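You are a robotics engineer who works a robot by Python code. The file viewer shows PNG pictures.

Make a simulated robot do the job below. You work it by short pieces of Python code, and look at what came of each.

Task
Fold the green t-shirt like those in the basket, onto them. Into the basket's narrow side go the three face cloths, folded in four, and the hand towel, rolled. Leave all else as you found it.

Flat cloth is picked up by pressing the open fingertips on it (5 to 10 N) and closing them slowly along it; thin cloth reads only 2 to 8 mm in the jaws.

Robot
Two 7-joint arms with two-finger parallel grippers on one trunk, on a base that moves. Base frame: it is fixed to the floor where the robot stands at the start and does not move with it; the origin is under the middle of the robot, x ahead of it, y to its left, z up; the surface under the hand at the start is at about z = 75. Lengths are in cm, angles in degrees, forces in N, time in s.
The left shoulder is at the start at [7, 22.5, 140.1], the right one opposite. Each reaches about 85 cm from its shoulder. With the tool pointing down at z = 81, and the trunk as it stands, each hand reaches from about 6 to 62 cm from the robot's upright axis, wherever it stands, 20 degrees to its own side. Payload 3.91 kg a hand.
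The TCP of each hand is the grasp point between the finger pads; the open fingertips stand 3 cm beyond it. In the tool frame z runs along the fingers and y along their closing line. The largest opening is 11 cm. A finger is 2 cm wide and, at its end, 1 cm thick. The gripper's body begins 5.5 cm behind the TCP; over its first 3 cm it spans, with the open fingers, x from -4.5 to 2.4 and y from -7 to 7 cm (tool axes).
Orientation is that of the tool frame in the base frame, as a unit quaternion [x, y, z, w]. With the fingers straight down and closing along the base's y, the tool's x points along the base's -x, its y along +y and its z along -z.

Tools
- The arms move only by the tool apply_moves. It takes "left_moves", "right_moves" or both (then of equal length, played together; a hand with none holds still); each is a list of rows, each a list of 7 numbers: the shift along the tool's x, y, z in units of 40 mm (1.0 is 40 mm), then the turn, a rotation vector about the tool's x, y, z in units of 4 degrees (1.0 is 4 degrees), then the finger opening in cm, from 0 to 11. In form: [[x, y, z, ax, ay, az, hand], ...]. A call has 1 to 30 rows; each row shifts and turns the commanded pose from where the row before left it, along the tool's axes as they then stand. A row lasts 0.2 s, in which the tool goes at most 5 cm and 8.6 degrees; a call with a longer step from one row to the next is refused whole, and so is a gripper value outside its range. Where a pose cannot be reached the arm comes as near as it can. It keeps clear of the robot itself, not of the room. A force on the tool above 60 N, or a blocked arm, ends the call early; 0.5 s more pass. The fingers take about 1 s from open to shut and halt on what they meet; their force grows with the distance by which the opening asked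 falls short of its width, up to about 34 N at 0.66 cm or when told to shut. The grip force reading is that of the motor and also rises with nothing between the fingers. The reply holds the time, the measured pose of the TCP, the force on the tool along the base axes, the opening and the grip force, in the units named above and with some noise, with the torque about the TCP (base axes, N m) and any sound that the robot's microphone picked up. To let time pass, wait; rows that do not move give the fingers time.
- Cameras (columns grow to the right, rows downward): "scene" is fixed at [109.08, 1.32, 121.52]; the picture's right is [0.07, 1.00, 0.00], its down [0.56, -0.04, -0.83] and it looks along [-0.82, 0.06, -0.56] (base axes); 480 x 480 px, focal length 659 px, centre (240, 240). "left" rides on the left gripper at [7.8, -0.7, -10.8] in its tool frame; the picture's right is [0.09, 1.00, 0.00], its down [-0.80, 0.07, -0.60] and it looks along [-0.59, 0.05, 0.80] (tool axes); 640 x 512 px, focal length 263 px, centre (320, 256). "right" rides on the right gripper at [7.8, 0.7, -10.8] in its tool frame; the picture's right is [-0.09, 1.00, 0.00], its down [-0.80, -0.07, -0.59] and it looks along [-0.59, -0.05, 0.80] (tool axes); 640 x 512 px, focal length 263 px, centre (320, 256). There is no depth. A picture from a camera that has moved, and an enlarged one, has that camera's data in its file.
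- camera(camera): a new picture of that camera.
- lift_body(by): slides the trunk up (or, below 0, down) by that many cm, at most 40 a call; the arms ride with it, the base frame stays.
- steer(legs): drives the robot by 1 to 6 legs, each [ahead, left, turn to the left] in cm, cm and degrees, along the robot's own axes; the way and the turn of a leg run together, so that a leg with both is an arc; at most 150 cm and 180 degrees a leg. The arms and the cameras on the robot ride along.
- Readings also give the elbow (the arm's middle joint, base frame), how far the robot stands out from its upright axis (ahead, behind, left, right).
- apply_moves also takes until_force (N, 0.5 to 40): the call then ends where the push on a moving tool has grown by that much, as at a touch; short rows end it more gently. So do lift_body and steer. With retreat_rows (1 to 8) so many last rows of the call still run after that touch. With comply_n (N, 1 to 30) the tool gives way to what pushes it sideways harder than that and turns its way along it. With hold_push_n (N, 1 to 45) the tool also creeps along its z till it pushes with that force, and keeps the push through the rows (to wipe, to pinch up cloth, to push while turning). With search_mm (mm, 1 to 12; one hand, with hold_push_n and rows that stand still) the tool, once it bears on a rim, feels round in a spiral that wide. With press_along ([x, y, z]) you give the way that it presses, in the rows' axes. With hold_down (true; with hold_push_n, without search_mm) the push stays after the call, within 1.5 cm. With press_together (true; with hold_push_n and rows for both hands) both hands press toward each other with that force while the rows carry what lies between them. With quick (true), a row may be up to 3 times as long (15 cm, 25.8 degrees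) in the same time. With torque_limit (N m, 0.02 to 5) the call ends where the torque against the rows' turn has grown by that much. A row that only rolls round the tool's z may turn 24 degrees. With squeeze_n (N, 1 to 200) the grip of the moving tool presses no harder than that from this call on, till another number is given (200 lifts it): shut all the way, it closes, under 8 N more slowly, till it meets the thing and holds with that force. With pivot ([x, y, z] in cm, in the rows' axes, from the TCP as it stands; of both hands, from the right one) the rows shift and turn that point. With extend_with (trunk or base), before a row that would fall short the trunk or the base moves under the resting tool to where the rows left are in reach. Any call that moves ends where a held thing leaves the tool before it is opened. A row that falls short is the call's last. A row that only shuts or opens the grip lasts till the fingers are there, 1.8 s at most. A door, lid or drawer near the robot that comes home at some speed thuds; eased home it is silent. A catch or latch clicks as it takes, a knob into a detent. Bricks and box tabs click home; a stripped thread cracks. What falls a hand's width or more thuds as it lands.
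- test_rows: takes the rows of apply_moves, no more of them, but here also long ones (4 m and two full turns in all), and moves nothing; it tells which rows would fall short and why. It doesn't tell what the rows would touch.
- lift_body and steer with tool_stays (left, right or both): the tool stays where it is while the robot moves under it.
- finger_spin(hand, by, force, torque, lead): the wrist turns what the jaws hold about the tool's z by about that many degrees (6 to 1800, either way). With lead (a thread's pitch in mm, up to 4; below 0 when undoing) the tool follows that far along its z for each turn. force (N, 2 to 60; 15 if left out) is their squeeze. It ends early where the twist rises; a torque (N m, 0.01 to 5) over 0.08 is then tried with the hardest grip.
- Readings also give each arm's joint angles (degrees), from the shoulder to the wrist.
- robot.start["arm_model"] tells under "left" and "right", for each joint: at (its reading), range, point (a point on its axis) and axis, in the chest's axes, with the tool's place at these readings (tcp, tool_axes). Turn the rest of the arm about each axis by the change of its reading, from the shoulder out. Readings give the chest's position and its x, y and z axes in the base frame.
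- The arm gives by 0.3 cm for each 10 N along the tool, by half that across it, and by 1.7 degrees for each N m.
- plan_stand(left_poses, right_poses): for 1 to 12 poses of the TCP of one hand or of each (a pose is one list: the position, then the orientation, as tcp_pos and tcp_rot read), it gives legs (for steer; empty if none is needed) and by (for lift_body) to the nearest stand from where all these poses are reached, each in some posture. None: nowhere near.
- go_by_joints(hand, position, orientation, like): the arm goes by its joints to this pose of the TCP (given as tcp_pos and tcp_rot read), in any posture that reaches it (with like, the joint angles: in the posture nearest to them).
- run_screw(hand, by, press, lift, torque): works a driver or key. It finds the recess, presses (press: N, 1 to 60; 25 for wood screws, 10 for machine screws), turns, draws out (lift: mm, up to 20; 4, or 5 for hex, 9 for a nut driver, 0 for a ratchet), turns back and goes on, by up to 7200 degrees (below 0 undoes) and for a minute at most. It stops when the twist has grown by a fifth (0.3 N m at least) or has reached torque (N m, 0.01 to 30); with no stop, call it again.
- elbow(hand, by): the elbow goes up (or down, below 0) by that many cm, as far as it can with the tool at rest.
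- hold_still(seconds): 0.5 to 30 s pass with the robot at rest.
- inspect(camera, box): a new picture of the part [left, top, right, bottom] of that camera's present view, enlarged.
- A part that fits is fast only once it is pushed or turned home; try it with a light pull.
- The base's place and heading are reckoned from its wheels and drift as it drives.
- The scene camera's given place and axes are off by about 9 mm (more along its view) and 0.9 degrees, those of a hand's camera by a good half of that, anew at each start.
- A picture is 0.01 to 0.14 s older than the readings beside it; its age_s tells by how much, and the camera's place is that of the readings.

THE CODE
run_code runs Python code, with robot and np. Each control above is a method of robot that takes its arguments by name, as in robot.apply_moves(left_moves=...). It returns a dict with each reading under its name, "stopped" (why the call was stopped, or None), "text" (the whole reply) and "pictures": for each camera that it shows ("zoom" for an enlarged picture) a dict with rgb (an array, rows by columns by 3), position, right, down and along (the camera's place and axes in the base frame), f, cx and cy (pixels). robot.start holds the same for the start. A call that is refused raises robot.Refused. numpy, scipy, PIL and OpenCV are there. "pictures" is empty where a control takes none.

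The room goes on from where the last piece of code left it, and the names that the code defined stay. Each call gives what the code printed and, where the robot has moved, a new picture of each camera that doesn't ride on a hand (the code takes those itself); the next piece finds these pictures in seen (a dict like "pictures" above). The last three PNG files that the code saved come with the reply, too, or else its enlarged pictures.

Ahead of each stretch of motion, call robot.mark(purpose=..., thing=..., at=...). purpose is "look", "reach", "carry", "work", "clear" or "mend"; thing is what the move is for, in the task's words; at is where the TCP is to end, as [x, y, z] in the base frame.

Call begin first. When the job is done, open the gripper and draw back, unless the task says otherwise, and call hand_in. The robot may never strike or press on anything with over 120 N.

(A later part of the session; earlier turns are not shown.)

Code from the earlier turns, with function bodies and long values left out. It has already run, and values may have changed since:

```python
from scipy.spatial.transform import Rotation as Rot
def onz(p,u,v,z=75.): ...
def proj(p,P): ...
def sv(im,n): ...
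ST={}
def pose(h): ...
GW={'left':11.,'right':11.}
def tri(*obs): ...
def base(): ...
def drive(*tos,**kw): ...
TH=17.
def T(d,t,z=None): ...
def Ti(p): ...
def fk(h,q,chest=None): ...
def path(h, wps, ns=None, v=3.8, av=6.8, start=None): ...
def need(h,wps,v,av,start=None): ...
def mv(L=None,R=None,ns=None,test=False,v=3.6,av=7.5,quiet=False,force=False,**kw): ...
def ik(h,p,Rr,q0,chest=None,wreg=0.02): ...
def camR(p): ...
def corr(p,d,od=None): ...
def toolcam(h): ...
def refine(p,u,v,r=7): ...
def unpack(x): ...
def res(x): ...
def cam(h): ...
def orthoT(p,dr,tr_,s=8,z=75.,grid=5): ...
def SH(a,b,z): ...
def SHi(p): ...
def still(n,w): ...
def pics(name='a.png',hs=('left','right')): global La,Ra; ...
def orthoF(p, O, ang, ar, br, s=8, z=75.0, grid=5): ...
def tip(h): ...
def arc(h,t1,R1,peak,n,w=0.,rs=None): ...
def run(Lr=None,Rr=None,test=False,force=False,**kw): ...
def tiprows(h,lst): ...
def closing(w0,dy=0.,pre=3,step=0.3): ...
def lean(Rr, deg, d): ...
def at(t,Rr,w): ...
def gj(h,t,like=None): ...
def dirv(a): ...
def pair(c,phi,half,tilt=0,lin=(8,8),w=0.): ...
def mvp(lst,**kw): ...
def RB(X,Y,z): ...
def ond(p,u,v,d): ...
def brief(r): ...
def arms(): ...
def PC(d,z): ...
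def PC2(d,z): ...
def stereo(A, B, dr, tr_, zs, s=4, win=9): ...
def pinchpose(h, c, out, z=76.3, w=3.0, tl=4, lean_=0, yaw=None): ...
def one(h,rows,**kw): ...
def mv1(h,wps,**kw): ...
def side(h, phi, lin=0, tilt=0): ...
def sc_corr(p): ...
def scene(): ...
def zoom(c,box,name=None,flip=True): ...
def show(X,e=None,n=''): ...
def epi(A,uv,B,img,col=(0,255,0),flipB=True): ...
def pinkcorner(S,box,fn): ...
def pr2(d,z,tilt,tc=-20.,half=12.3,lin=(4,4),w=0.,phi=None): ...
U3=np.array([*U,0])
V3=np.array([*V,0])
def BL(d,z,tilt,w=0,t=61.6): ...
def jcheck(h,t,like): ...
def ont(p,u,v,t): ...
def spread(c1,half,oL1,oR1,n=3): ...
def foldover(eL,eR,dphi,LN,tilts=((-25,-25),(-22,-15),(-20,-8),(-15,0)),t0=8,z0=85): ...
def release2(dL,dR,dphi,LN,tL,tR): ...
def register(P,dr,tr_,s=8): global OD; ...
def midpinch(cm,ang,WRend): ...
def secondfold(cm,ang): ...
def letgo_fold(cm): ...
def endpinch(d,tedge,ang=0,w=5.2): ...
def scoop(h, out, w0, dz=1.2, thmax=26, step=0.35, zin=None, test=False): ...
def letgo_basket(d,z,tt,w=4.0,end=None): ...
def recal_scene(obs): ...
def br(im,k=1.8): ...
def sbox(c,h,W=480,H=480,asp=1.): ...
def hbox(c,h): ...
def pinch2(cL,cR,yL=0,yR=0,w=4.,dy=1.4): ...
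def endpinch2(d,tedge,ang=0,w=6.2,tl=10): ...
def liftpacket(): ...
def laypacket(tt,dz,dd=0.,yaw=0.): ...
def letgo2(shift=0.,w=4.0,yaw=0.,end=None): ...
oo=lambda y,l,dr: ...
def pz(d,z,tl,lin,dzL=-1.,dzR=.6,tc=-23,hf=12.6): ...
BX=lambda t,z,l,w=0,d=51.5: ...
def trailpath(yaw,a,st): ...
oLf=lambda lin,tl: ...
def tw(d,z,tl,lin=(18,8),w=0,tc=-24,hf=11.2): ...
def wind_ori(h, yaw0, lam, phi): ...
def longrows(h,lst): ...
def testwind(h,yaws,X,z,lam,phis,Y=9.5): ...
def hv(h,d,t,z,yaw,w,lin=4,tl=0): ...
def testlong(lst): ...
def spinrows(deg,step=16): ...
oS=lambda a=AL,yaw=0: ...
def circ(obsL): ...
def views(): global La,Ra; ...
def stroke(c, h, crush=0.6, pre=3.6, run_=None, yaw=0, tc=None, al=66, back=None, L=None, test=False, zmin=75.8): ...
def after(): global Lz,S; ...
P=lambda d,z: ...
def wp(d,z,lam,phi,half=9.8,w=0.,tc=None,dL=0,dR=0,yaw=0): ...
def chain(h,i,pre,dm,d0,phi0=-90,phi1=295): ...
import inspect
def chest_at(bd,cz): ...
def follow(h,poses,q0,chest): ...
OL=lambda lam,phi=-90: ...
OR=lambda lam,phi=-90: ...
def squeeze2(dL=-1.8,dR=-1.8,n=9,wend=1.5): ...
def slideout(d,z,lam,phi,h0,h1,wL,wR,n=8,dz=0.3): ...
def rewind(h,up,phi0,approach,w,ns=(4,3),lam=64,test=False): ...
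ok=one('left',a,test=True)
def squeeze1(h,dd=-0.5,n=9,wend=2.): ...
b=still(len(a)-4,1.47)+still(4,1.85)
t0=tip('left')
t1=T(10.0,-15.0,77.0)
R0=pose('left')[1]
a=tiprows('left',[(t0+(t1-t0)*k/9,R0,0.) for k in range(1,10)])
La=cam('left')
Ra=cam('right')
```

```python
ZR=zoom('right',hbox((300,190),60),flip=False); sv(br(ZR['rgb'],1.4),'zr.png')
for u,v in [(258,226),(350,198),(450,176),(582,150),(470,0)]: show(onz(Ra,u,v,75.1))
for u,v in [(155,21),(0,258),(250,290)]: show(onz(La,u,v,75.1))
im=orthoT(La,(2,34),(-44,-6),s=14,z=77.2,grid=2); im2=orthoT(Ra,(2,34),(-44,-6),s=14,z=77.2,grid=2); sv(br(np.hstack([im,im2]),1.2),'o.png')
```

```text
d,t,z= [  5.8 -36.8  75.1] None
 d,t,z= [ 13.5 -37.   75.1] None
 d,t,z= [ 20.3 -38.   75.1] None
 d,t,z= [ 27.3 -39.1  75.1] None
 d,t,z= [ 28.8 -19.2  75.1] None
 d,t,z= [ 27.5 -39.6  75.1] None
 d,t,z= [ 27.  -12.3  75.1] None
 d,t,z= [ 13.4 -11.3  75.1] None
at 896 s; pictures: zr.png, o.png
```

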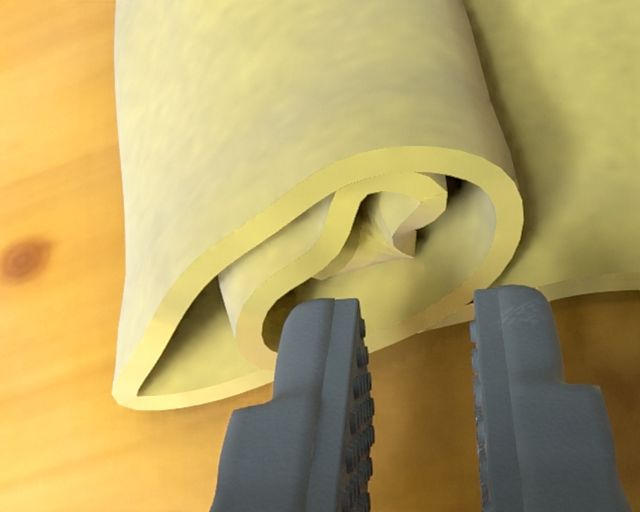

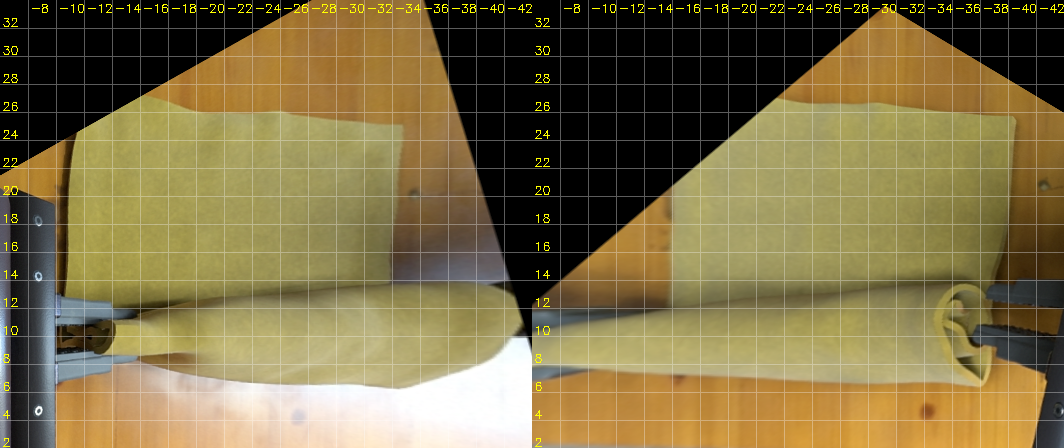

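```python
a=rewind('right',T(12,-41.5,83.2),286,[T(9.7,-35.0,80.6),T(9.6,-31.9,76.45)],10.4)
print(len(a)); ok=one('right',a,test=True)
if ok:
    robot.mark(purpose='reach',thing='hand towel',at=[float(x) for x in at(T(9.6,-31.9,76.45),OR(64),0)[0]])
    one('right',a); arms()
    La=cam('left');Ra=cam('right')
    sv(np.hstack([br(La['rgb'][:400],1.4),br(Ra['rgb'][:400],1.4)]),'a.png')
```

```text
25
every row is in reach
t=902.1 stop=None
 left p=[47.38, 1.58, 78.32] q=[0.681, -0.504, 0.427, 0.316] F=[-0.1, 0.2, 0.9] w=1.39 gf=25.2 j=[24.3, 36.2, -115.9, 57.6, 20.9, 43.0, -148.9]
 right p=[53.55, -19.84, 77.76] q=[0.506, 0.682, 0.314, -0.425] F=[6.0, -2.3, 0.5] w=10.36 gf=0.0 j=[22.5, 34.8, -112.3, 57.3, 16.6, 42.0, -152.3]
left [[6.0, 14.0, 121], [7.0, 8.0, 93], [10.0, 5.0, 87], [10.0, -0.0, 84]] tip [  9.97 -15.04] 77.0
right [[5.0, -62.0, 120], [7.0, -55.0, 93], [9.0, -52.0, 86], [9.0, -47.0, 84]] tip [  9.61 -31.94] 76.4
at 902 s; pictures: scene, a.png
```

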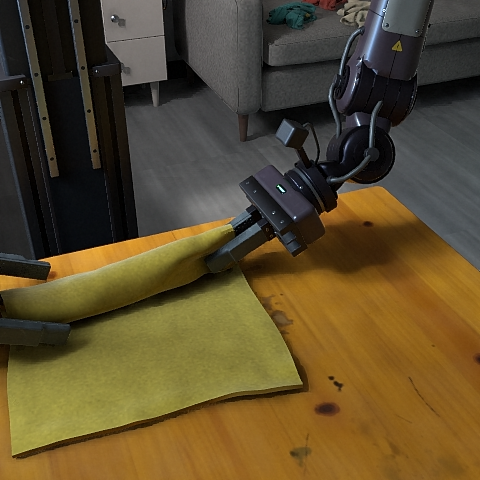

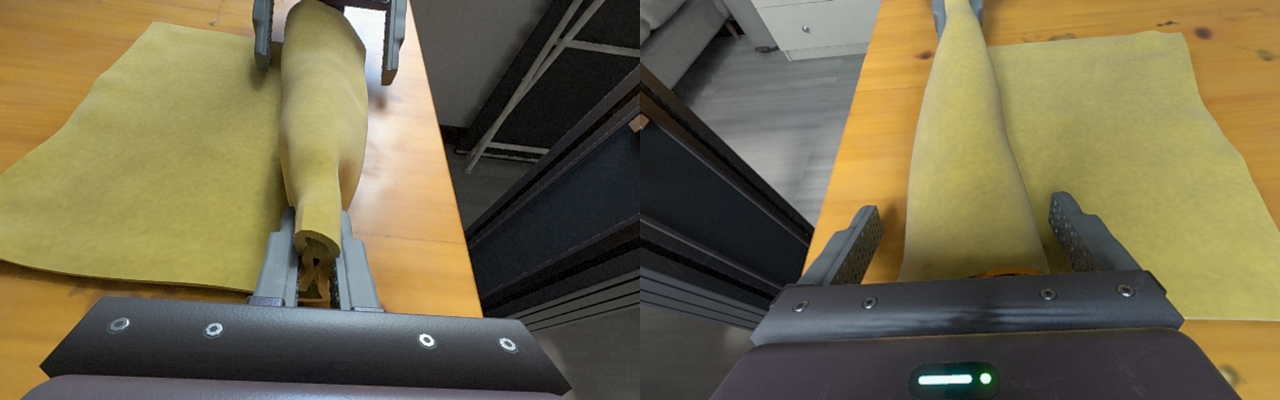

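```python
robot.mark(purpose='work',thing='hand towel',at=[float(x) for x in pose('right')[0]+0.5*U3])
one('right',squeeze1('right',0.6,n=11))
La=cam('left');Ra=cam('right')
sv(np.hstack([br(La['rgb'][:400],1.4),br(Ra['rgb'][:400],1.4)]),'a.png')
Z=zoom('scene',sbox((160,320),160),flip=False); sv(br(Z['rgb'],1.4),'z.png')
```

```text
t=907.7 stop=None
 left p=[47.36, 1.57, 78.32] q=[0.681, -0.504, 0.427, 0.316] F=[0.3, -0.2, 1.0] w=1.39 gf=25.8 j=[24.3, 36.1, -115.9, 57.5, 20.9, 43.0, -148.9]
 right p=[54.03, -19.66, 77.86] q=[0.502, 0.682, 0.316, -0.428] F=[4.1, -3.0, 4.3] w=1.6 gf=23.3 j=[23.0, 34.5, -112.3, 56.6, 16.3, 42.9, -152.1]
at 908 s; pictures: scene, a.png, z.png
```

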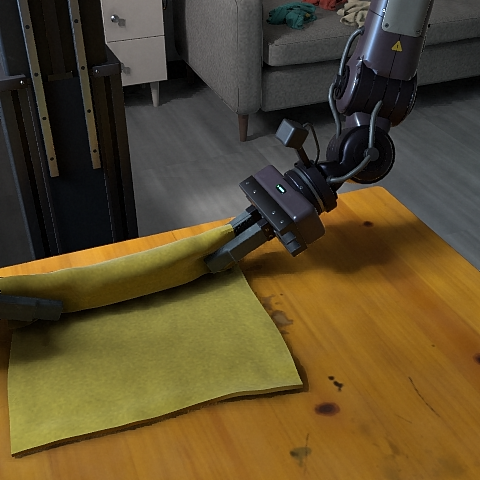

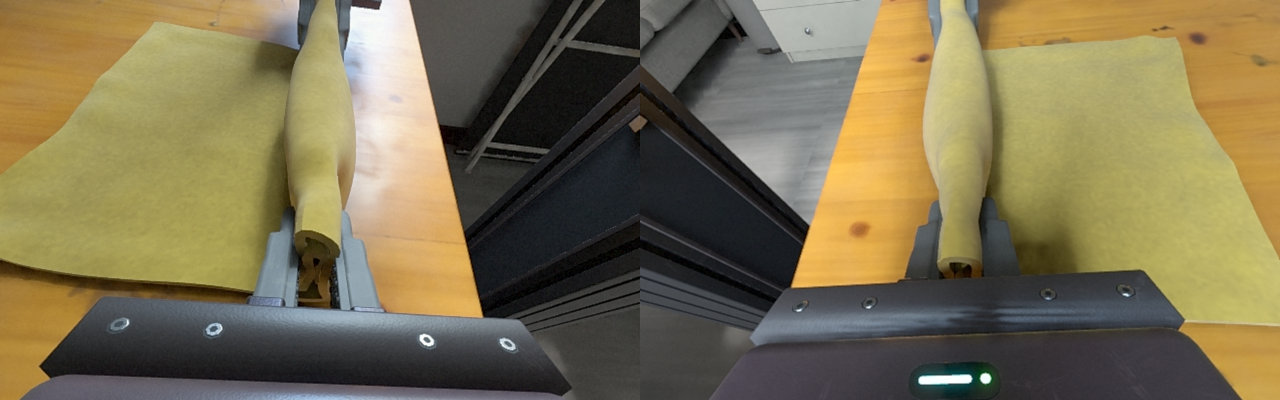

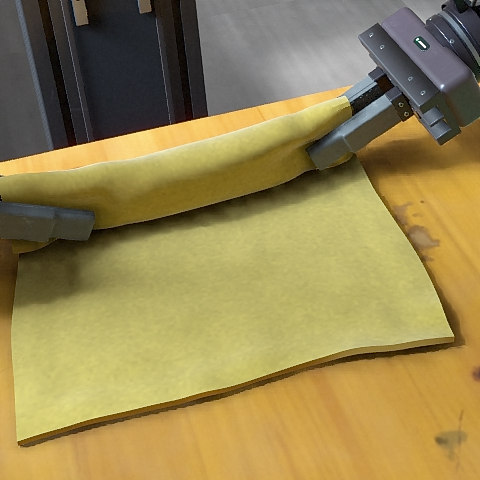

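```python
TC=-23.5
lst=[wp(11.5,81.5,72,-90,8.4),wp(16,89.5,88,-75,8.4)]
robot.mark(purpose='work',thing='hand towel',at=[float(x) for x in lst[-1][0][0]])
full=lst+[wp(16,89.5,88,p,8.4) for p in np.linspace(-30,280,9)]+[wp(16,83,76,275,8.4),wp(14,78,62,270,8.4)]
testlong(full)
mvp(lst,ns=[5,6])
run(*spinrows(180))
La=cam('left');Ra=cam('right')
sv(np.hstack([br(La['rgb'][:400],1.4),br(Ra['rgb'][:400],1.4)]),'a.png')
Z=zoom('scene',sbox((170,290),170),flip=False); sv(br(Z['rgb'],1.4),'z.png')
```

```text
every row is in reach
t=910.4 stop=None
 left p=[53.18, 3.38, 89.68] q=[0.629, -0.351, 0.498, 0.483] F=[1.8, -4.2, -1.8] w=1.36 gf=24.6 j=[24.7, 43.1, -102.1, 64.0, 20.3, 66.5, -129.8]
 right p=[59.71, -17.89, 89.58] q=[-0.501, -0.52, -0.339, 0.603] F=[6.9, 3.8, -2.4] w=1.46 gf=30.3 j=[24.1, 42.5, -99.9, 65.5, 15.6, 64.1, -133.8]
t=913.7 stop=None
 left p=[53.19, 3.43, 89.69] q=[0.348, 0.628, -0.482, 0.502] F=[1.4, -2.3, -2.4] w=1.16 gf=28.8 j=[13.5, 38.3, -65.6, 56.9, -49.6, 63.9, -3.2]
 right p=[59.8, -17.92, 89.64] q=[-0.518, 0.501, 0.605, 0.341] F=[5.7, 0.5, -2.4] w=1.41 gf=29.4 j=[11.9, 36.5, -61.8, 57.2, -51.9, 60.2, -4.7]
at 915 s; pictures: scene, a.png, z.png
```

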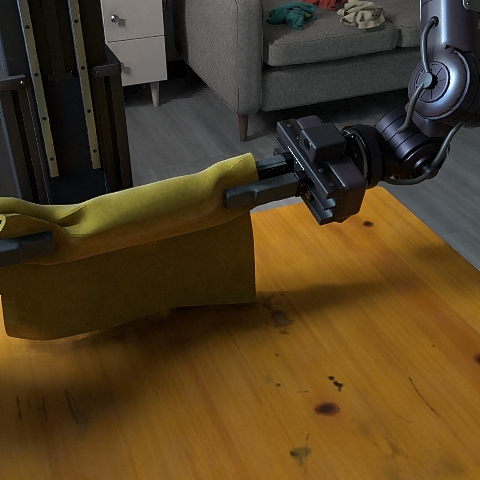

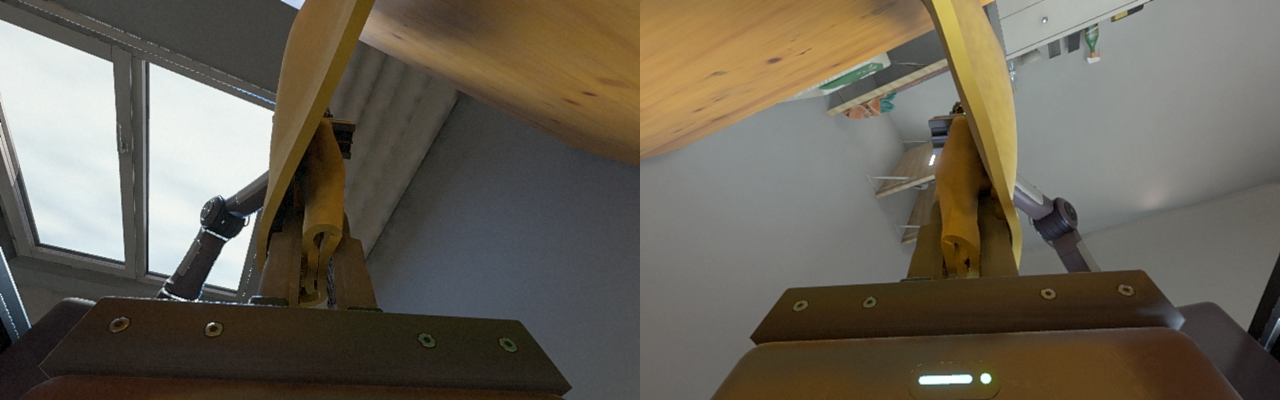

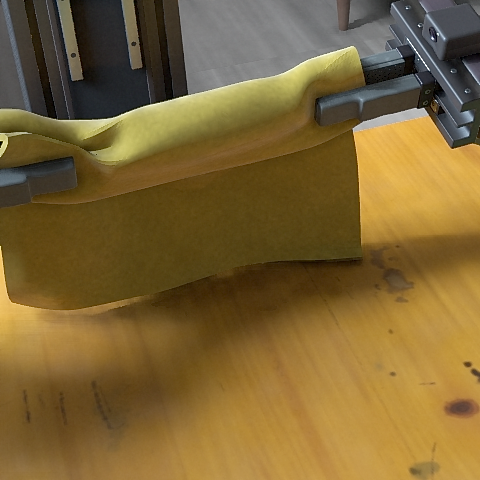

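```python
run(*spinrows(165))
La=cam('left');Ra=cam('right')
sv(np.hstack([br(La['rgb'][:400],1.4),br(Ra['rgb'][:400],1.4)]),'a.png')
Z=zoom('scene',sbox((170,270),170),flip=False); sv(br(Z['rgb'],1.4),'z.png')
```

```text
t=920.8 stop=None
 left p=[53.17, 3.52, 89.62] q=[0.577, -0.428, 0.56, 0.412] F=[1.1, 0.6, -0.5] w=1.13 gf=28.5 j=[12.5, 32.7, -55.0, 47.8, -70.4, 58.3, 144.5]
 right p=[59.82, -18.07, 89.5] q=[0.431, 0.579, 0.415, -0.554] F=[4.4, 0.8, -2.9] w=1.4 gf=28.5 j=[10.4, 31.3, -51.1, 49.4, -69.9, 54.2, 145.8]
at 922 s; pictures: scene, a.png, z.png
```

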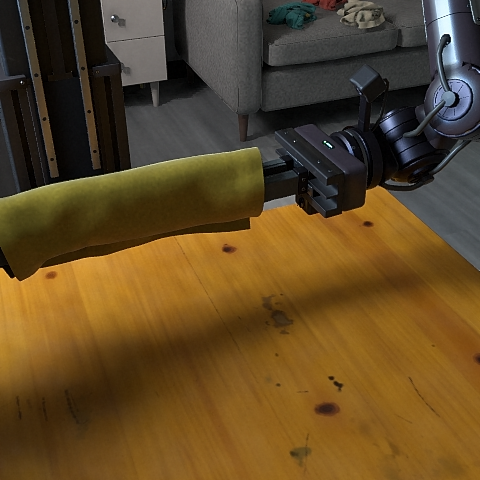

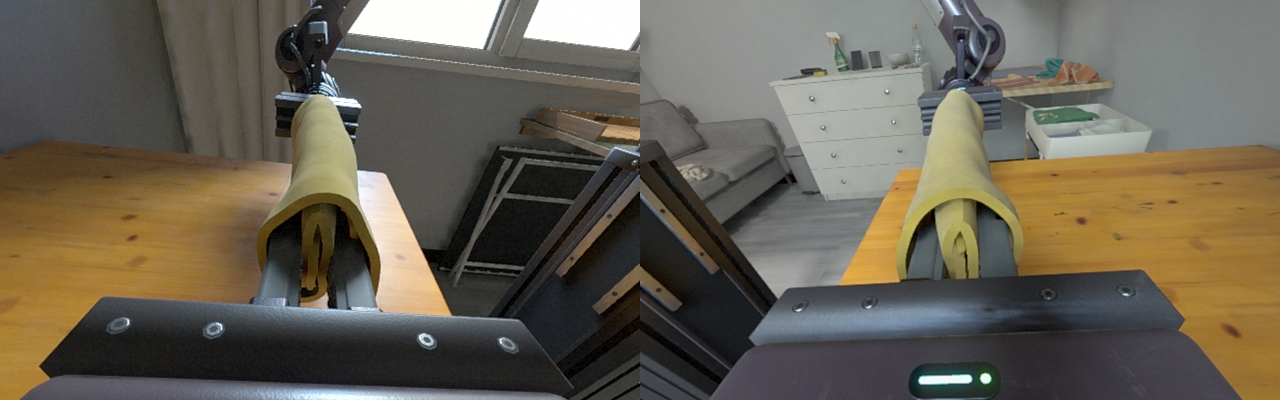

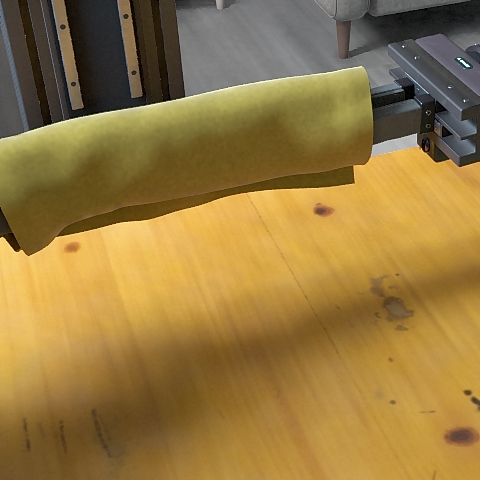

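```python
S=scene()
for h in('left','right'): print(proj(S,tip(h))[0].round(0), proj(S,pose(h)[0])[0].round(0), Ti(tip(h)).round(1),tip(h)[2].round(1))
for u,v in [(248,228),(200,233),(140,243),(60,262)]: print('hem',np.round(ond(S,u,v,13.8),1))
for u,v in [(255,147),(140,166),(30,190)]: print('top',np.round(ond(S,u,v,15),1))
for u,v in [(255,216),(140,236),(25,278)]: print('bot',np.round(ond(S,u,v,17.3),1))
```

```text
[235. 194.] [264. 187.] [ 16.1 -15.2] 89.5
[ 59. 229.] [ 24. 235.] [ 16.1 -31.8] 89.4
hem [ 13.8 -12.9  83.6]
hem [ 13.8 -18.1  84.2]
hem [ 13.8 -24.3  84.5]
hem [ 13.8 -32.1  84.2]
top [ 15.  -12.7  93.5]
top [ 15.  -23.8  93.6]
top [ 15.  -33.5  93.1]
bot [ 17.3 -13.6  87.3]
bot [ 17.3 -24.9  87.7]
bot [ 17.3 -35.4  85.8]
at 923 s; pictures: none, as the robot has not moved
```

```python
lst=[wp(17.5,82,78,270,8.35),wp(15.5,79.6,74,270,8.35),wp(12.8,77.9,70,270,8.35)]
robot.mark(purpose='work',thing='hand towel',at=[float(x) for x in lst[-1][0][0]])
mvp(lst,ns=[4,3,4])
La=cam('left');Ra=cam('right')
sv(np.hstack([br(La['rgb'][:400],1.4),br(Ra['rgb'][:400],1.4)]),'a.png')
Z=zoom('scene',sbox((170,290),170),flip=False); sv(br(Z['rgb'],1.4),'z.png')
```

```text
t=925.4 stop=None
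 left p=[50.0, 2.43, 78.91] q=[0.658, -0.486, 0.461, 0.343] F=[0.2, 0.2, 0.3] w=1.15 gf=28.3 j=[12.2, 23.7, -56.6, 31.1, -60.5, 45.8, 142.9]
 right p=[56.51, -19.06, 78.87] q=[0.486, 0.658, 0.341, -0.463] F=[4.3, -1.6, -0.7] w=1.4 gf=28.6 j=[11.1, 22.8, -54.5, 32.6, -60.1, 43.0, 143.1]
at 925 s; pictures: scene, a.png, z.png
```

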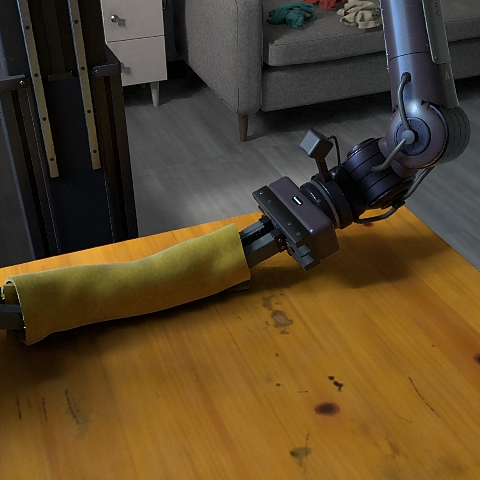

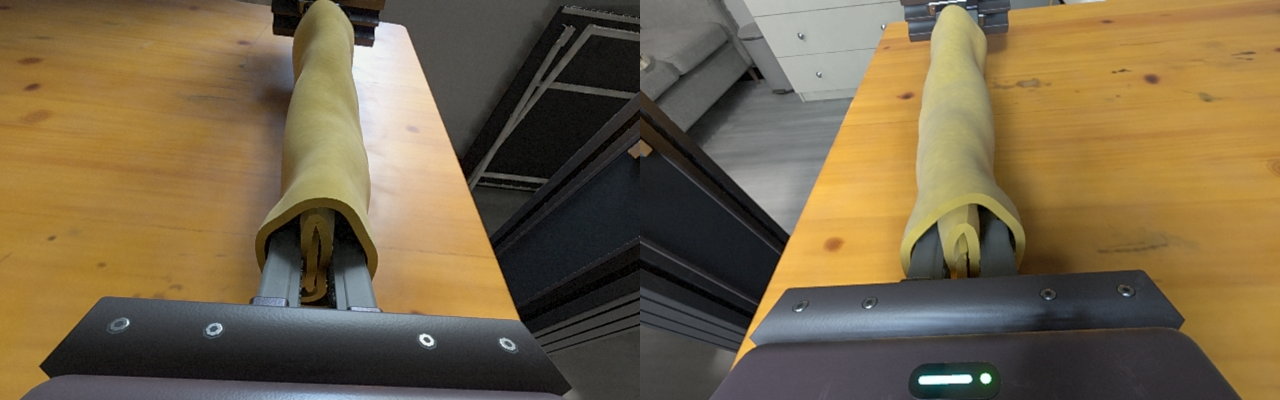

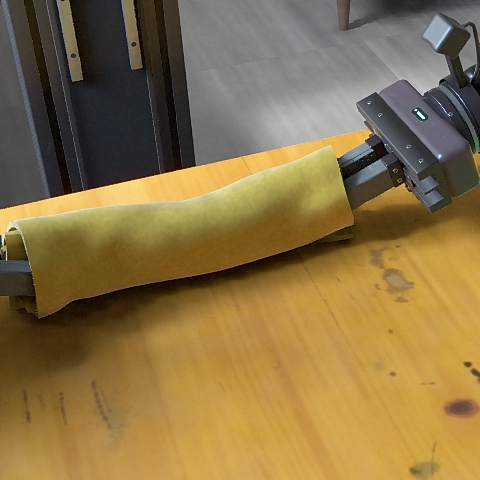

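```python
t0=tip('left'); t1=T(12.8,-7.3,78.5); R0=pose('left')[1]
robot.mark(purpose='clear',thing='hand towel',at=[float(x) for x in at(t1,R0,0)[0]])
a=still(3,2.0)+tiprows('left',[(t0+(t1-t0)*k/8,R0,2.0) for k in range(1,9)])
one('left',a)
La=cam('left');Ra=cam('right')
sv(np.hstack([br(La['rgb'][:400],1.4),br(Ra['rgb'][:400],1.4)]),'a.png')
ZL=zoom('left',hbox((320,180),70),flip=False); sv(br(ZL['rgb'],1.4),'zl.png')
```

```text
t=928.3 stop=None
 left p=[47.83, 10.05, 79.54] q=[0.66, -0.488, 0.458, 0.342] F=[-0.5, 0.5, 0.2] w=1.86 gf=0.0 j=[18.1, 28.0, -72.0, 24.3, -60.0, 62.0, 143.3]
 right p=[56.53, -19.04, 78.91] q=[0.488, 0.658, 0.338, -0.462] F=[5.1, -3.8, -0.3] w=1.4 gf=28.8 j=[10.6, 23.2, -53.4, 33.6, -60.2, 41.8, 143.5]
at 928 s; pictures: scene, a.png, zl.png
```

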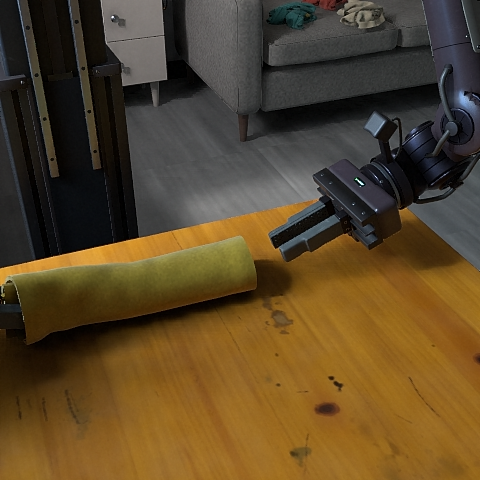

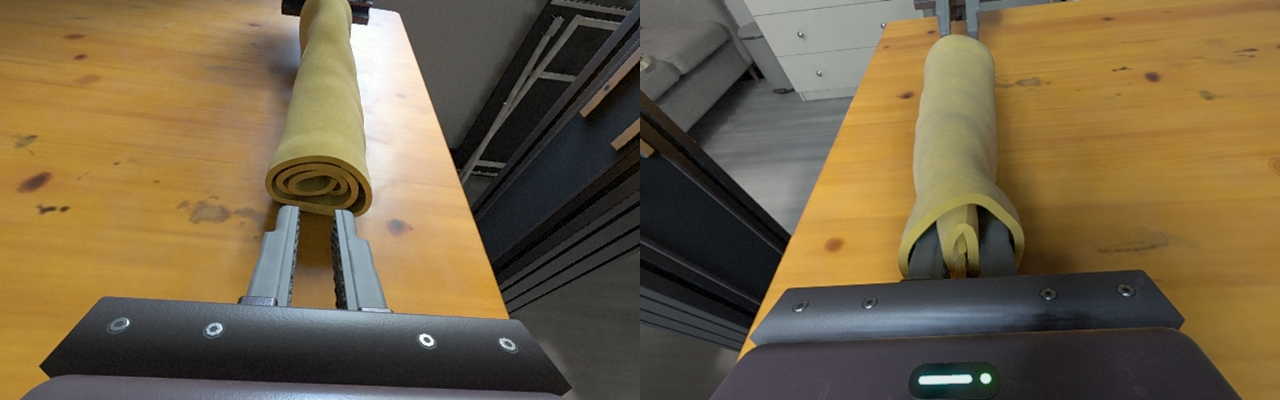

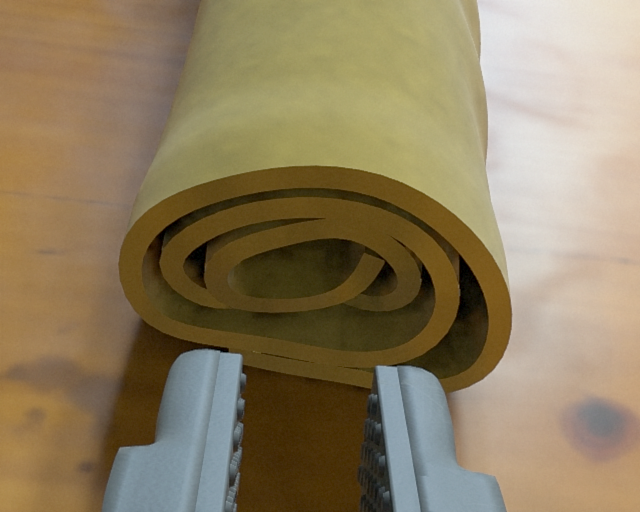

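```python
im=orthoT(La,(2,24),(-42,-6),s=15,z=78,grid=2); im2=orthoT(Ra,(2,24),(-42,-6),s=15,z=78,grid=2); sv(br(np.hstack([im,im2]),1.2),'o.png')
S=scene()
for u,v in [(257,285),(250,240)]: print('left end',np.round(ond(S,u,v,14),1))
for u,v in [(25,343),(14,279)]: print('right end',np.round(ond(S,u,v,14),1))
G=lambda lam,phi: wind_ori('left',-180,lam,phi)
w=[at(T(13.5,-9,83.5),G(55,235),4),at(T(14,-16,86.5),G(28,165),8.5),at(T(12.7,-23.2,84.5),G(3,97),8.6),at(T(12.6,-23.2,75.7),G(0,90),8.6)]
print(need('left',w,3.6,8.3))
mv(w,None,ns=[5,10,10,4],test=True)
```

```text
left end [ 14.  -11.8  75.8]
left end [ 14.  -12.7  82.1]
right end [ 14.  -36.9  75.5]
right end [ 14.  -36.5  83.6]
[5, 9, 9, 3]
[5, 10, 10, 4] every row is in reach
at 928 s; pictures: scene, o.png
```

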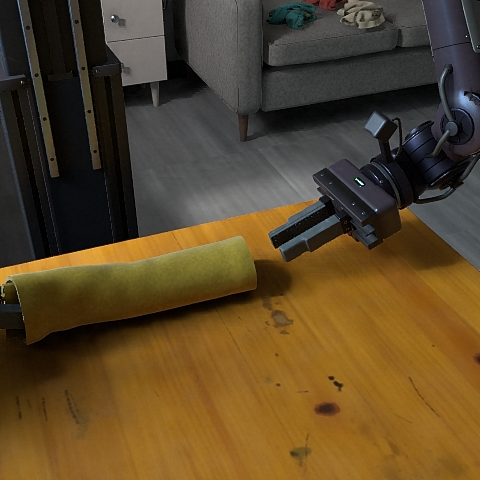

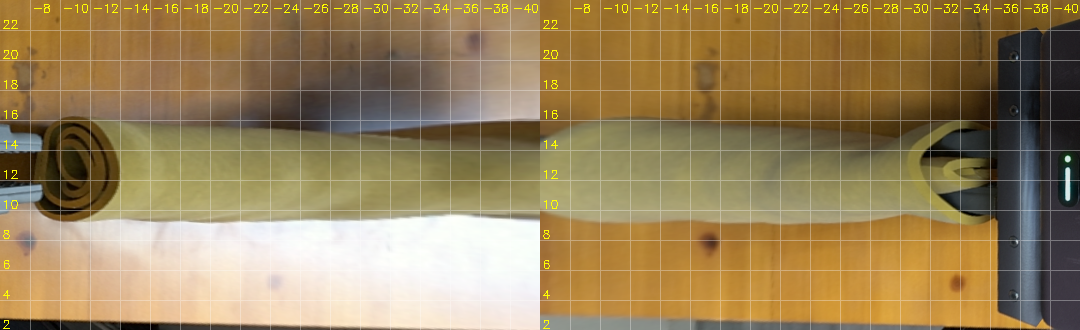

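```python
w=[at(T(13.5,-9,83.5),G(55,235),4),at(T(13.8,-16,86.5),G(28,165),8.5),at(T(12.5,-23.3,84.5),G(3,97),8.6),at(T(12.4,-23.4,75.9),G(0,90),8.6)]
robot.mark(purpose='reach',thing='hand towel',at=[float(x) for x in w[-1][0]])
mv(w,None,ns=[5,10,10,5]); arms()
La=cam('left');Ra=cam('right')
sv(np.hstack([br(La['rgb'][:400],1.4),br(Ra['rgb'][:400],1.4)]),'a.png')
```

```text
t=934.8 stop=None
 left p=[52.95, -8.37, 79.0] q=[0.595, 0.804, -0.001, -0.001] F=[-1.2, -0.2, 1.0] w=8.46 gf=0.0 j=[26.5, 16.1, -91.5, 75.4, -43.2, -50.1, 37.5]
 right p=[56.56, -19.14, 78.9] q=[0.488, 0.658, 0.338, -0.462] F=[5.1, -3.3, -1.0] w=1.4 gf=28.2 j=[10.8, 23.0, -53.8, 33.1, -60.2, 42.1, 143.4]
left [[9.0, 5.0, 118], [16.0, -19.0, 103], [12.0, -24.0, 98], [12.0, -24.0, 93]] tip [ 12.38 -23.48] 76.0
right [[2.0, -57.0, 117], [16.0, -57.0, 91], [13.0, -53.0, 85], [12.0, -48.0, 84]] tip [ 12.68 -32.02] 77.9
at 935 s; pictures: scene, a.png
```

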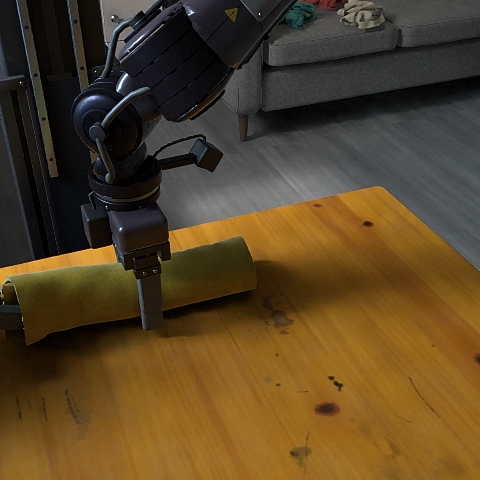

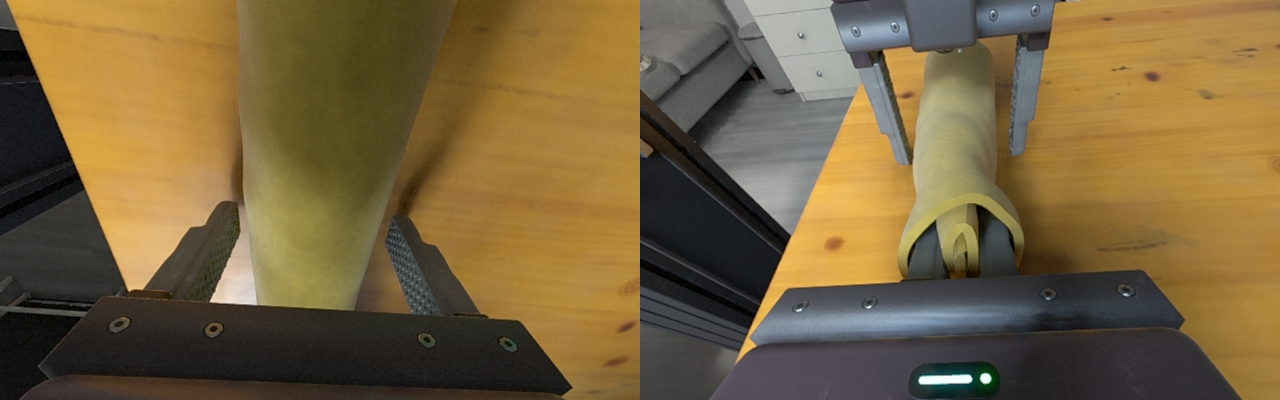

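```python
robot.mark(purpose='work',thing='hand towel',at=[float(x) for x in pose('left')[0]])
one('left',squeeze1('left',0.,n=7,wend=2.6),squeeze_n=12)
if ST['left_gripper_width']>0.8:
    t0=tip('right'); t1=T(12.7,-40.5,78.5); R0=pose('right')[1]
    robot.mark(purpose='clear',thing='hand towel',at=[float(x) for x in at(t1,R0,0)[0]])
    one('right',still(3,2.3)+tiprows('right',[(t0+(t1-t0)*k/9,R0,2.3) for k in range(1,10)]))
La=cam('left');Ra=cam('right')
sv(np.hstack([br(La['rgb'][:400],1.4),br(Ra['rgb'][:400],1.4)]),'a.png')
ZR=zoom('right',hbox((320,180),70),flip=False); sv(br(ZR['rgb'],1.4),'zr.png')
```

```text
t=942.8 stop=None
 left p=[52.92, -8.39, 79.06] q=[0.596, 0.803, -0.002, 0.001] F=[-2.1, -1.1, 2.6] w=2.25 gf=9.0 j=[26.4, 16.3, -91.5, 75.8, -43.0, -50.1, 37.1]
 right p=[56.57, -19.11, 78.9] q=[0.488, 0.658, 0.338, -0.462] F=[5.0, -3.0, -0.8] w=1.4 gf=28.4 j=[10.8, 23.0, -53.8, 33.1, -60.2, 42.1, 143.4]
t=947.1 stop=None
 left p=[52.96, -8.37, 79.05] q=[0.597, 0.802, -0.002, 0.0] F=[-2.1, -1.3, 1.5] w=2.23 gf=9.4 j=[26.4, 16.3, -91.3, 75.6, -43.2, -50.0, 37.1]
 right p=[58.94, -27.1, 79.54] q=[0.488, 0.658, 0.338, -0.463] F=[5.3, -2.2, 0.6] w=2.3 gf=0.1 j=[17.3, 27.4, -69.8, 24.9, -61.1, 59.8, 142.3]
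at 947 s; pictures: scene, a.png, zr.png
```

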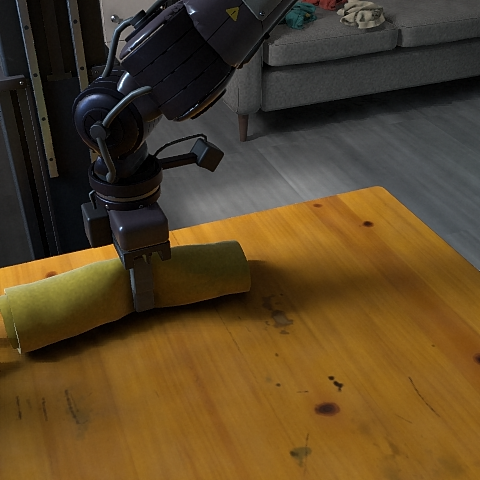

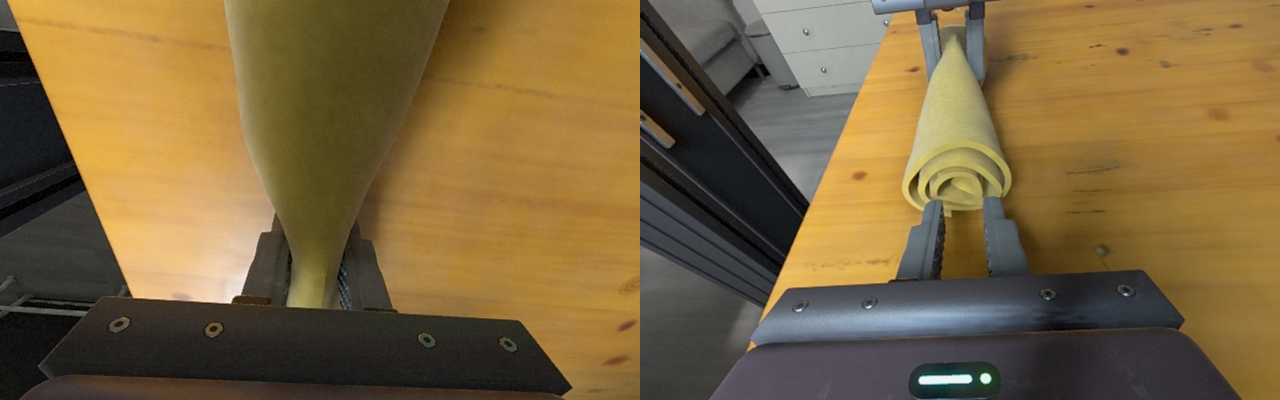

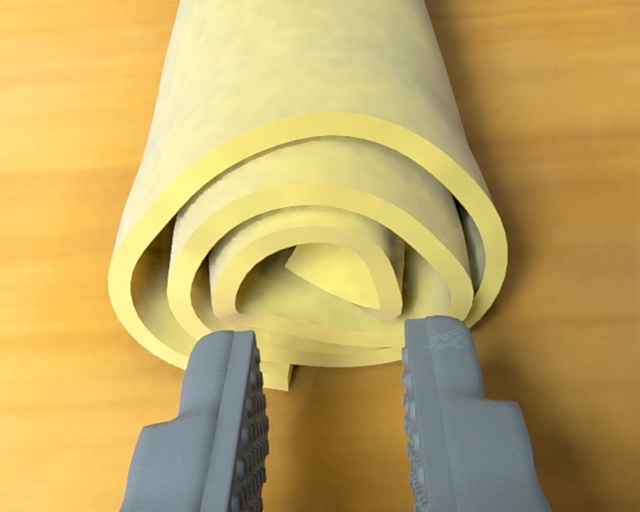

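```python
print(base(),Ti(base()[:2]))
cp0=np.array(ST['chest position']); cR0=Rot.from_matrix(np.array(ST['chest axes']).T)
def chest_at2(bd,bt,cz):
    b=Ti(base()[:2]); return (cp0+U3*(bd-b[0])+V3*(bt-b[1])+[0,0,cz-cp0[2]],cR0)
for bd,bt,cz in [(10,42,134),(10,42,130),(10,42,126),(13,42,130),(13,42,126)]:
    ch=chest_at2(bd,bt,cz); q=np.array([40,16,-80,60,-30,-40,110.])
    for tp in [T(60.5,55,80),T(60.5,50.6,64.5)]:
        p=at(tp,G(0,180),0); q,e,ea=ik('left',p[0],p[1],q,ch); el=fk('left',q,ch)[2][3]
        print(bd,bt,cz,q.round(0),round(e,2),round(ea,1),Ti(el).round(0),el[2].round(0))
Lw=[at(T(12.6,-23.4,81),G(0,90),0),at(T(22,-19,90),G(0,125),0),at(RB(47,13,95),G(0,180),0)]
Rw=[at(T(13,-43,84),OR(70,270),2.3),at(T(22,-45,95),OR(68,270),2.3),at(RB(44,-20,105),OR(62,270),2.3)]
mv(Lw,Rw,test=True)
```

```text
[ 30.53 -16.24  16.9 ] [-11.35 -24.46]
10 42 134 [ 52.  22. -73.  62. -72. -31. 119.] 0.04 0.1 [40. 74.] 117.0
10 42 134 [ 42.  -5. -56.  11. -38. -34.  74.] 0.89 0.9 [38. 60.] 113.0
10 42 130 [ 55.  25. -73.  68. -78. -29. 126.] 0.06 0.1 [41. 75.] 115.0
10 42 130 [ 48.   2. -82.  26. -53. -22. 104.] 0.26 0.3 [40. 63.] 110.0
10 42 126 [ 59.  26. -73.  74. -84. -27. 132.] 0.07 0.1 [41. 76.] 112.0
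10 42 126 [ 52.   9. -84.  41. -59. -24. 114.] 0.12 0.1 [41. 67.] 108.0
13 42 130 [ 53.  28. -74.  77. -79. -30. 131.] 0.07 0.1 [43. 77.] 114.0
13 42 130 [ 47.   8. -85.  41. -54. -24. 112.] 0.14 0.1 [42. 67.] 110.0
13 42 126 [ 58.  30. -74.  82. -84. -27. 137.] 0.08 0.1 [43. 78.] 112.0
13 42 126 [ 50.  14. -86.  53. -60. -26. 120.] 0.09 0.1 [43. 70.] 107.0
[2, 5, 8] right hand would fall short: row 13, 14, 15 (row 13: joint 5, 7 at its end (1 is at the shoulder); short by 1.8 cm and 1.0 degrees; another posture of the arm reaches the last pose; with extend_with the robot looks for a place from which the rows are in reach)
at 947 s; pictures: scene
```

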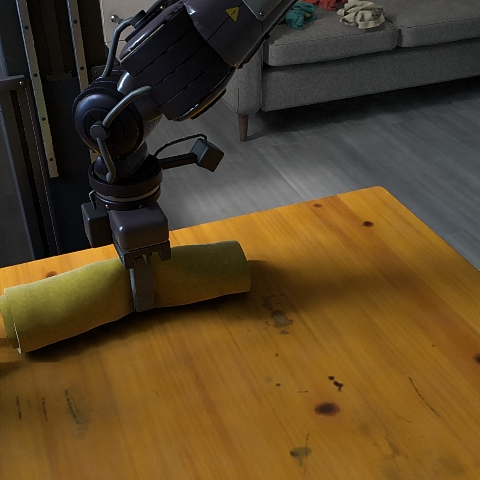

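```python
for lam,ph in [(55,255),(50,240),(45,225)]:
    Rw=[at(T(13,-43,84),OR(70,265),2.3),at(T(21,-47,94),OR(62,(265+ph)/2),2.3),at(RB(42,-23,103),OR(lam,ph),2.3)]
    ok=mv(Lw,Rw,ns=[4,6,9],test=True)
    if ok: break
if ok:
    robot.mark(purpose='carry',thing='hand towel',at=[float(x) for x in Lw[-1][0]])
    mv(Lw,Rw,ns=[4,6,9]); arms()
    La=cam('left');Ra=cam('right')
    sv(np.hstack([br(La['rgb'],1.4),br(Ra['rgb'],1.4)]),'a.png')
```

```text
[4, 6, 9] every row is in reach
t=951.8 stop=None
 left p=[71.56, 10.02, 97.97] q=[-0.15, 0.989, 0.001, 0.001] F=[-1.7, -0.4, -1.1] w=2.0 gf=9.1 j=[59.2, 30.8, -82.4, 82.7, -77.0, -25.0, 137.6]
 right p=[78.14, -28.37, 104.77] q=[0.43, 0.775, 0.322, -0.331] F=[5.9, -1.4, -1.6] w=2.3 gf=0.0 j=[15.9, 58.4, -27.5, 84.3, -74.7, 25.7, 167.9]
left [[19.0, 12.0, 131], [38.0, -9.0, 124], [35.0, -11.0, 117], [35.0, -11.0, 112]] tip [ 35.57 -11.33] 95.0
right [[2.0, -72.0, 129], [30.0, -69.0, 122], [30.0, -66.0, 116], [30.0, -61.0, 113]] tip [ 30.64 -47.52] 103.1
at 953 s; pictures: scene, a.png
```

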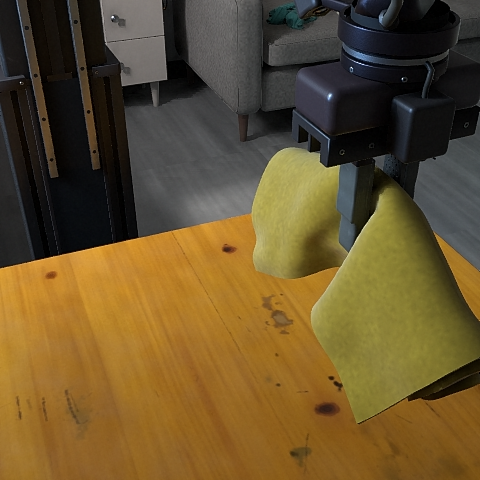

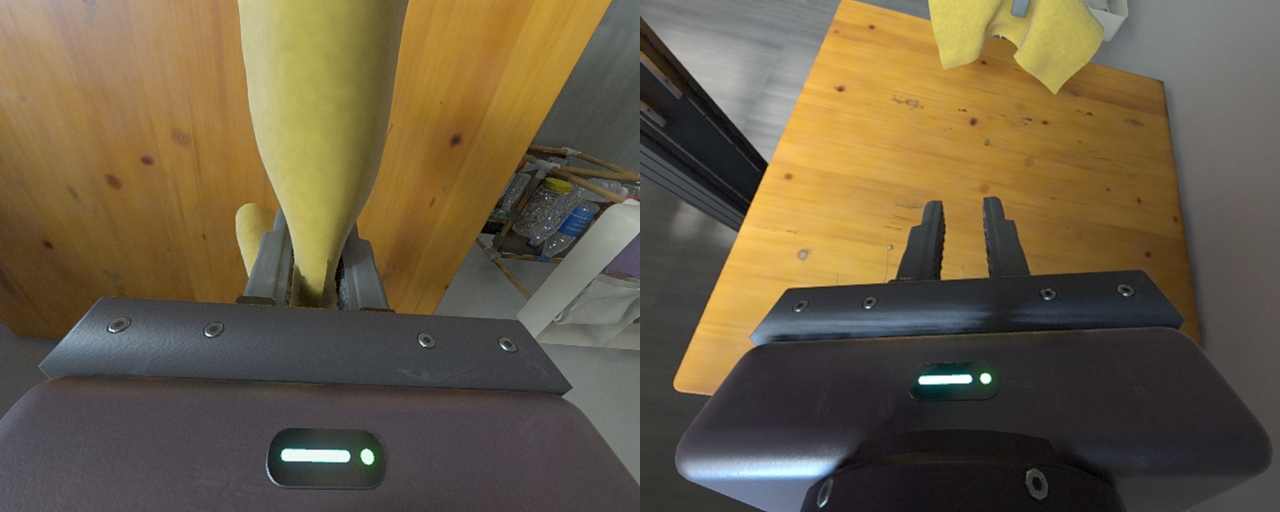

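```python
Z=zoom('scene',sbox((350,290),150),flip=False); sv(br(Z['rgb'],1.5),'z.png')
ZR=zoom('right',hbox((380,55),60),flip=False); sv(br(ZR['rgb'],1.2),'zr.png')
for u,v in [(305,69),(418,94),(462,40),(360,38),(290,10)]: print(np.round(ont(Ra,u,v,-13.5),1))
S=scene()
for (u,v),(u2,v2) in [((418,94),(359,423)),((305,69),(255,268))]:
    X,e=tri(Ra,(u,v),S,(u2,v2)) if len(inspect.signature(tri).parameters)==4 else (None,None)
    if X is not None: show(X,e)
```

```text
[ 26.7 -13.5  85.7]
[ 46.  -13.5  85.8]
[ 47.7 -13.5  94.7]
[ 34.  -13.5  92. ]
[ 24.  -13.5  93.2]
at 954 s; pictures: z.png, zr.png
```

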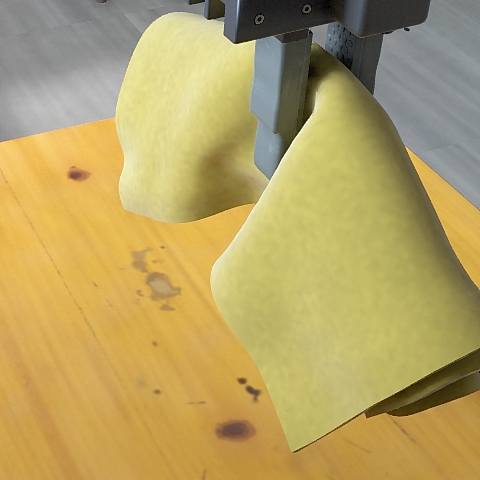

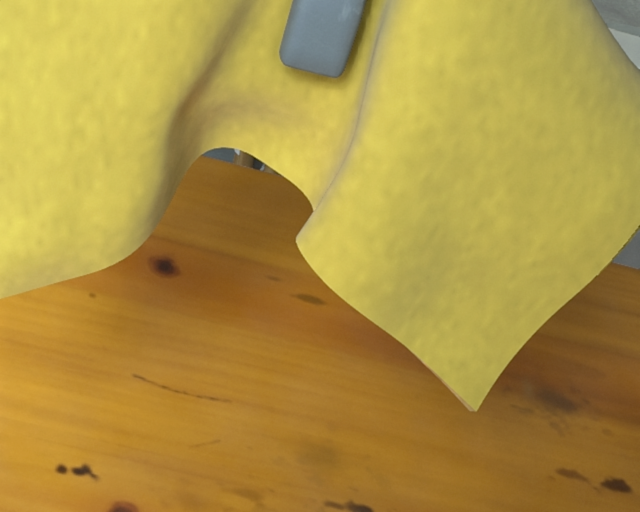

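```python
print(Ti(tip('left')).round(1),tip('left')[2].round(1), proj(S,tip('left'))[0].round(0), proj(Ra,tip('left'))[0].round(0))
for n,o in [('far flap corner',[(Ra,418,94),(S,359,423)]),('near flap corner',[(Ra,305,69),(S,255,268)]),('bulge',[(Ra,374,59),(S,311,316)])]:
    X,e=tri(*o); show(X,e,n)
X,e=tri((Ra,374,59),(La,242,208)); show(X,e,'bulge L')
Z2=zoom('scene',sbox((400,360),80),flip=False); sv(br(Z2['rgb'],1.6),'z.png')
ZR=zoom('right',hbox((385,50),85),flip=False); sv(br(ZR['rgb'],1.0),'zr.png')
```

```text
[ 35.6 -11.3] 95.0 [384. 250.] [378.   6.]
far flap corner d,t,z= [ 44.3 -17.6  89.1] [0.9, 1.9]
near flap corner d,t,z= [ 26.9 -17.5  88.8] [0.6, 0.9]
bulge d,t,z= [ 36.4 -17.1  91.7] [2.5, 4.2]
bulge L d,t,z= [ 36.6 -16.2  91.6] [1.3, 2.6]
at 954 s; pictures: z.png, zr.png
```

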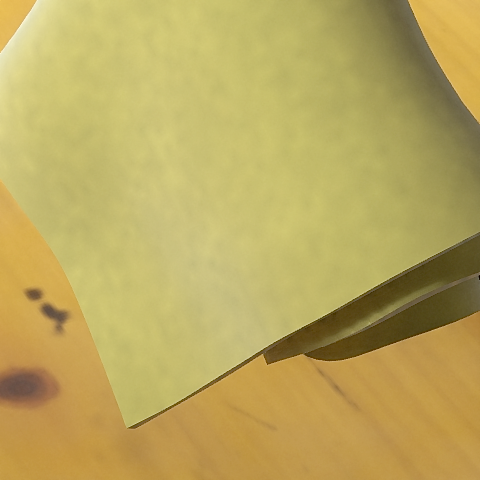

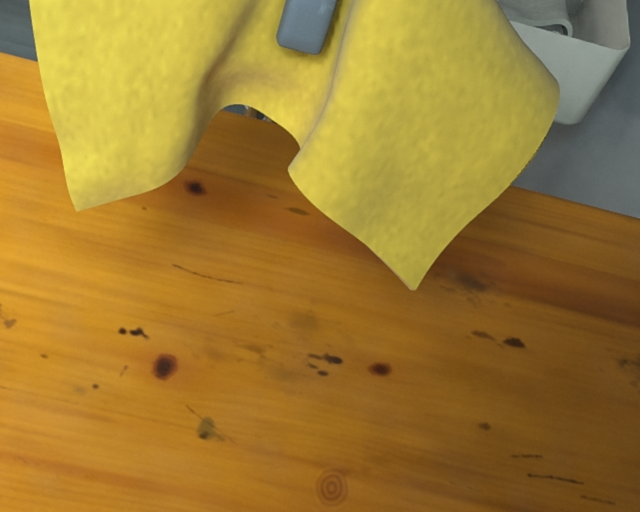

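```python
robot.mark(purpose='carry',thing='hand towel',at=[float(x) for x in T(57,55,98)])
one('left',still(2,0.),squeeze_n=22)
drive([*T(-25,-4),TH],[*T(-23,33),TH],[*T(10,42),TH]); arms()
La=cam('left');Ra=cam('right')
sv(np.hstack([br(La['rgb'],1.3),br(Ra['rgb'],1.3)]),'a.png')
sv(br(orthoT(La,(36,84),(36,80),s=14,z=69.5,grid=2),1.2),'o.png')
```

```text
t=954.8 stop=None
 left p=[71.55, 9.98, 97.93] q=[-0.148, 0.989, 0.001, -0.001] F=[-1.7, 0.0, 0.0] w=1.81 gf=18.4 j=[59.2, 30.6, -82.4, 82.5, -77.1, -24.9, 137.3]
 right p=[78.12, -28.39, 104.77] q=[0.43, 0.776, 0.322, -0.332] F=[5.9, -1.5, -1.6] w=2.3 gf=0.0 j=[15.9, 58.4, -27.5, 84.3, -74.7, 25.7, 167.9]
t=961.6 stop=None
 left p=[72.19, 81.56, 98.05] q=[-0.157, 0.988, 0.002, 0.002] F=[-0.4, 0.8, -1.2] w=1.81 gf=18.4 j=[59.1, 30.9, -82.3, 83.0, -77.0, -25.2, 137.7]
 right p=[79.33, 43.23, 104.81] q=[0.424, 0.779, 0.32, -0.334] F=[5.9, -4.0, -1.9] w=2.3 gf=0.0 j=[15.8, 58.5, -27.5, 84.4, -74.7, 25.7, 167.8]
 base [31.88, 55.34, 17.9] out [55.0, 26.0, 43.0, 55.0]
left [[40.0, 80.0, 131], [59.0, 59.0, 124], [57.0, 57.0, 117], [57.0, 57.0, 112]] tip [57.1 56.9] 95.1
right [[25.0, -4.0, 129], [52.0, -1.0, 122], [53.0, 3.0, 116], [52.0, 7.0, 113]] tip [52.67 20.61] 103.1
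at 962 s; pictures: scene, a.png, o.png
```

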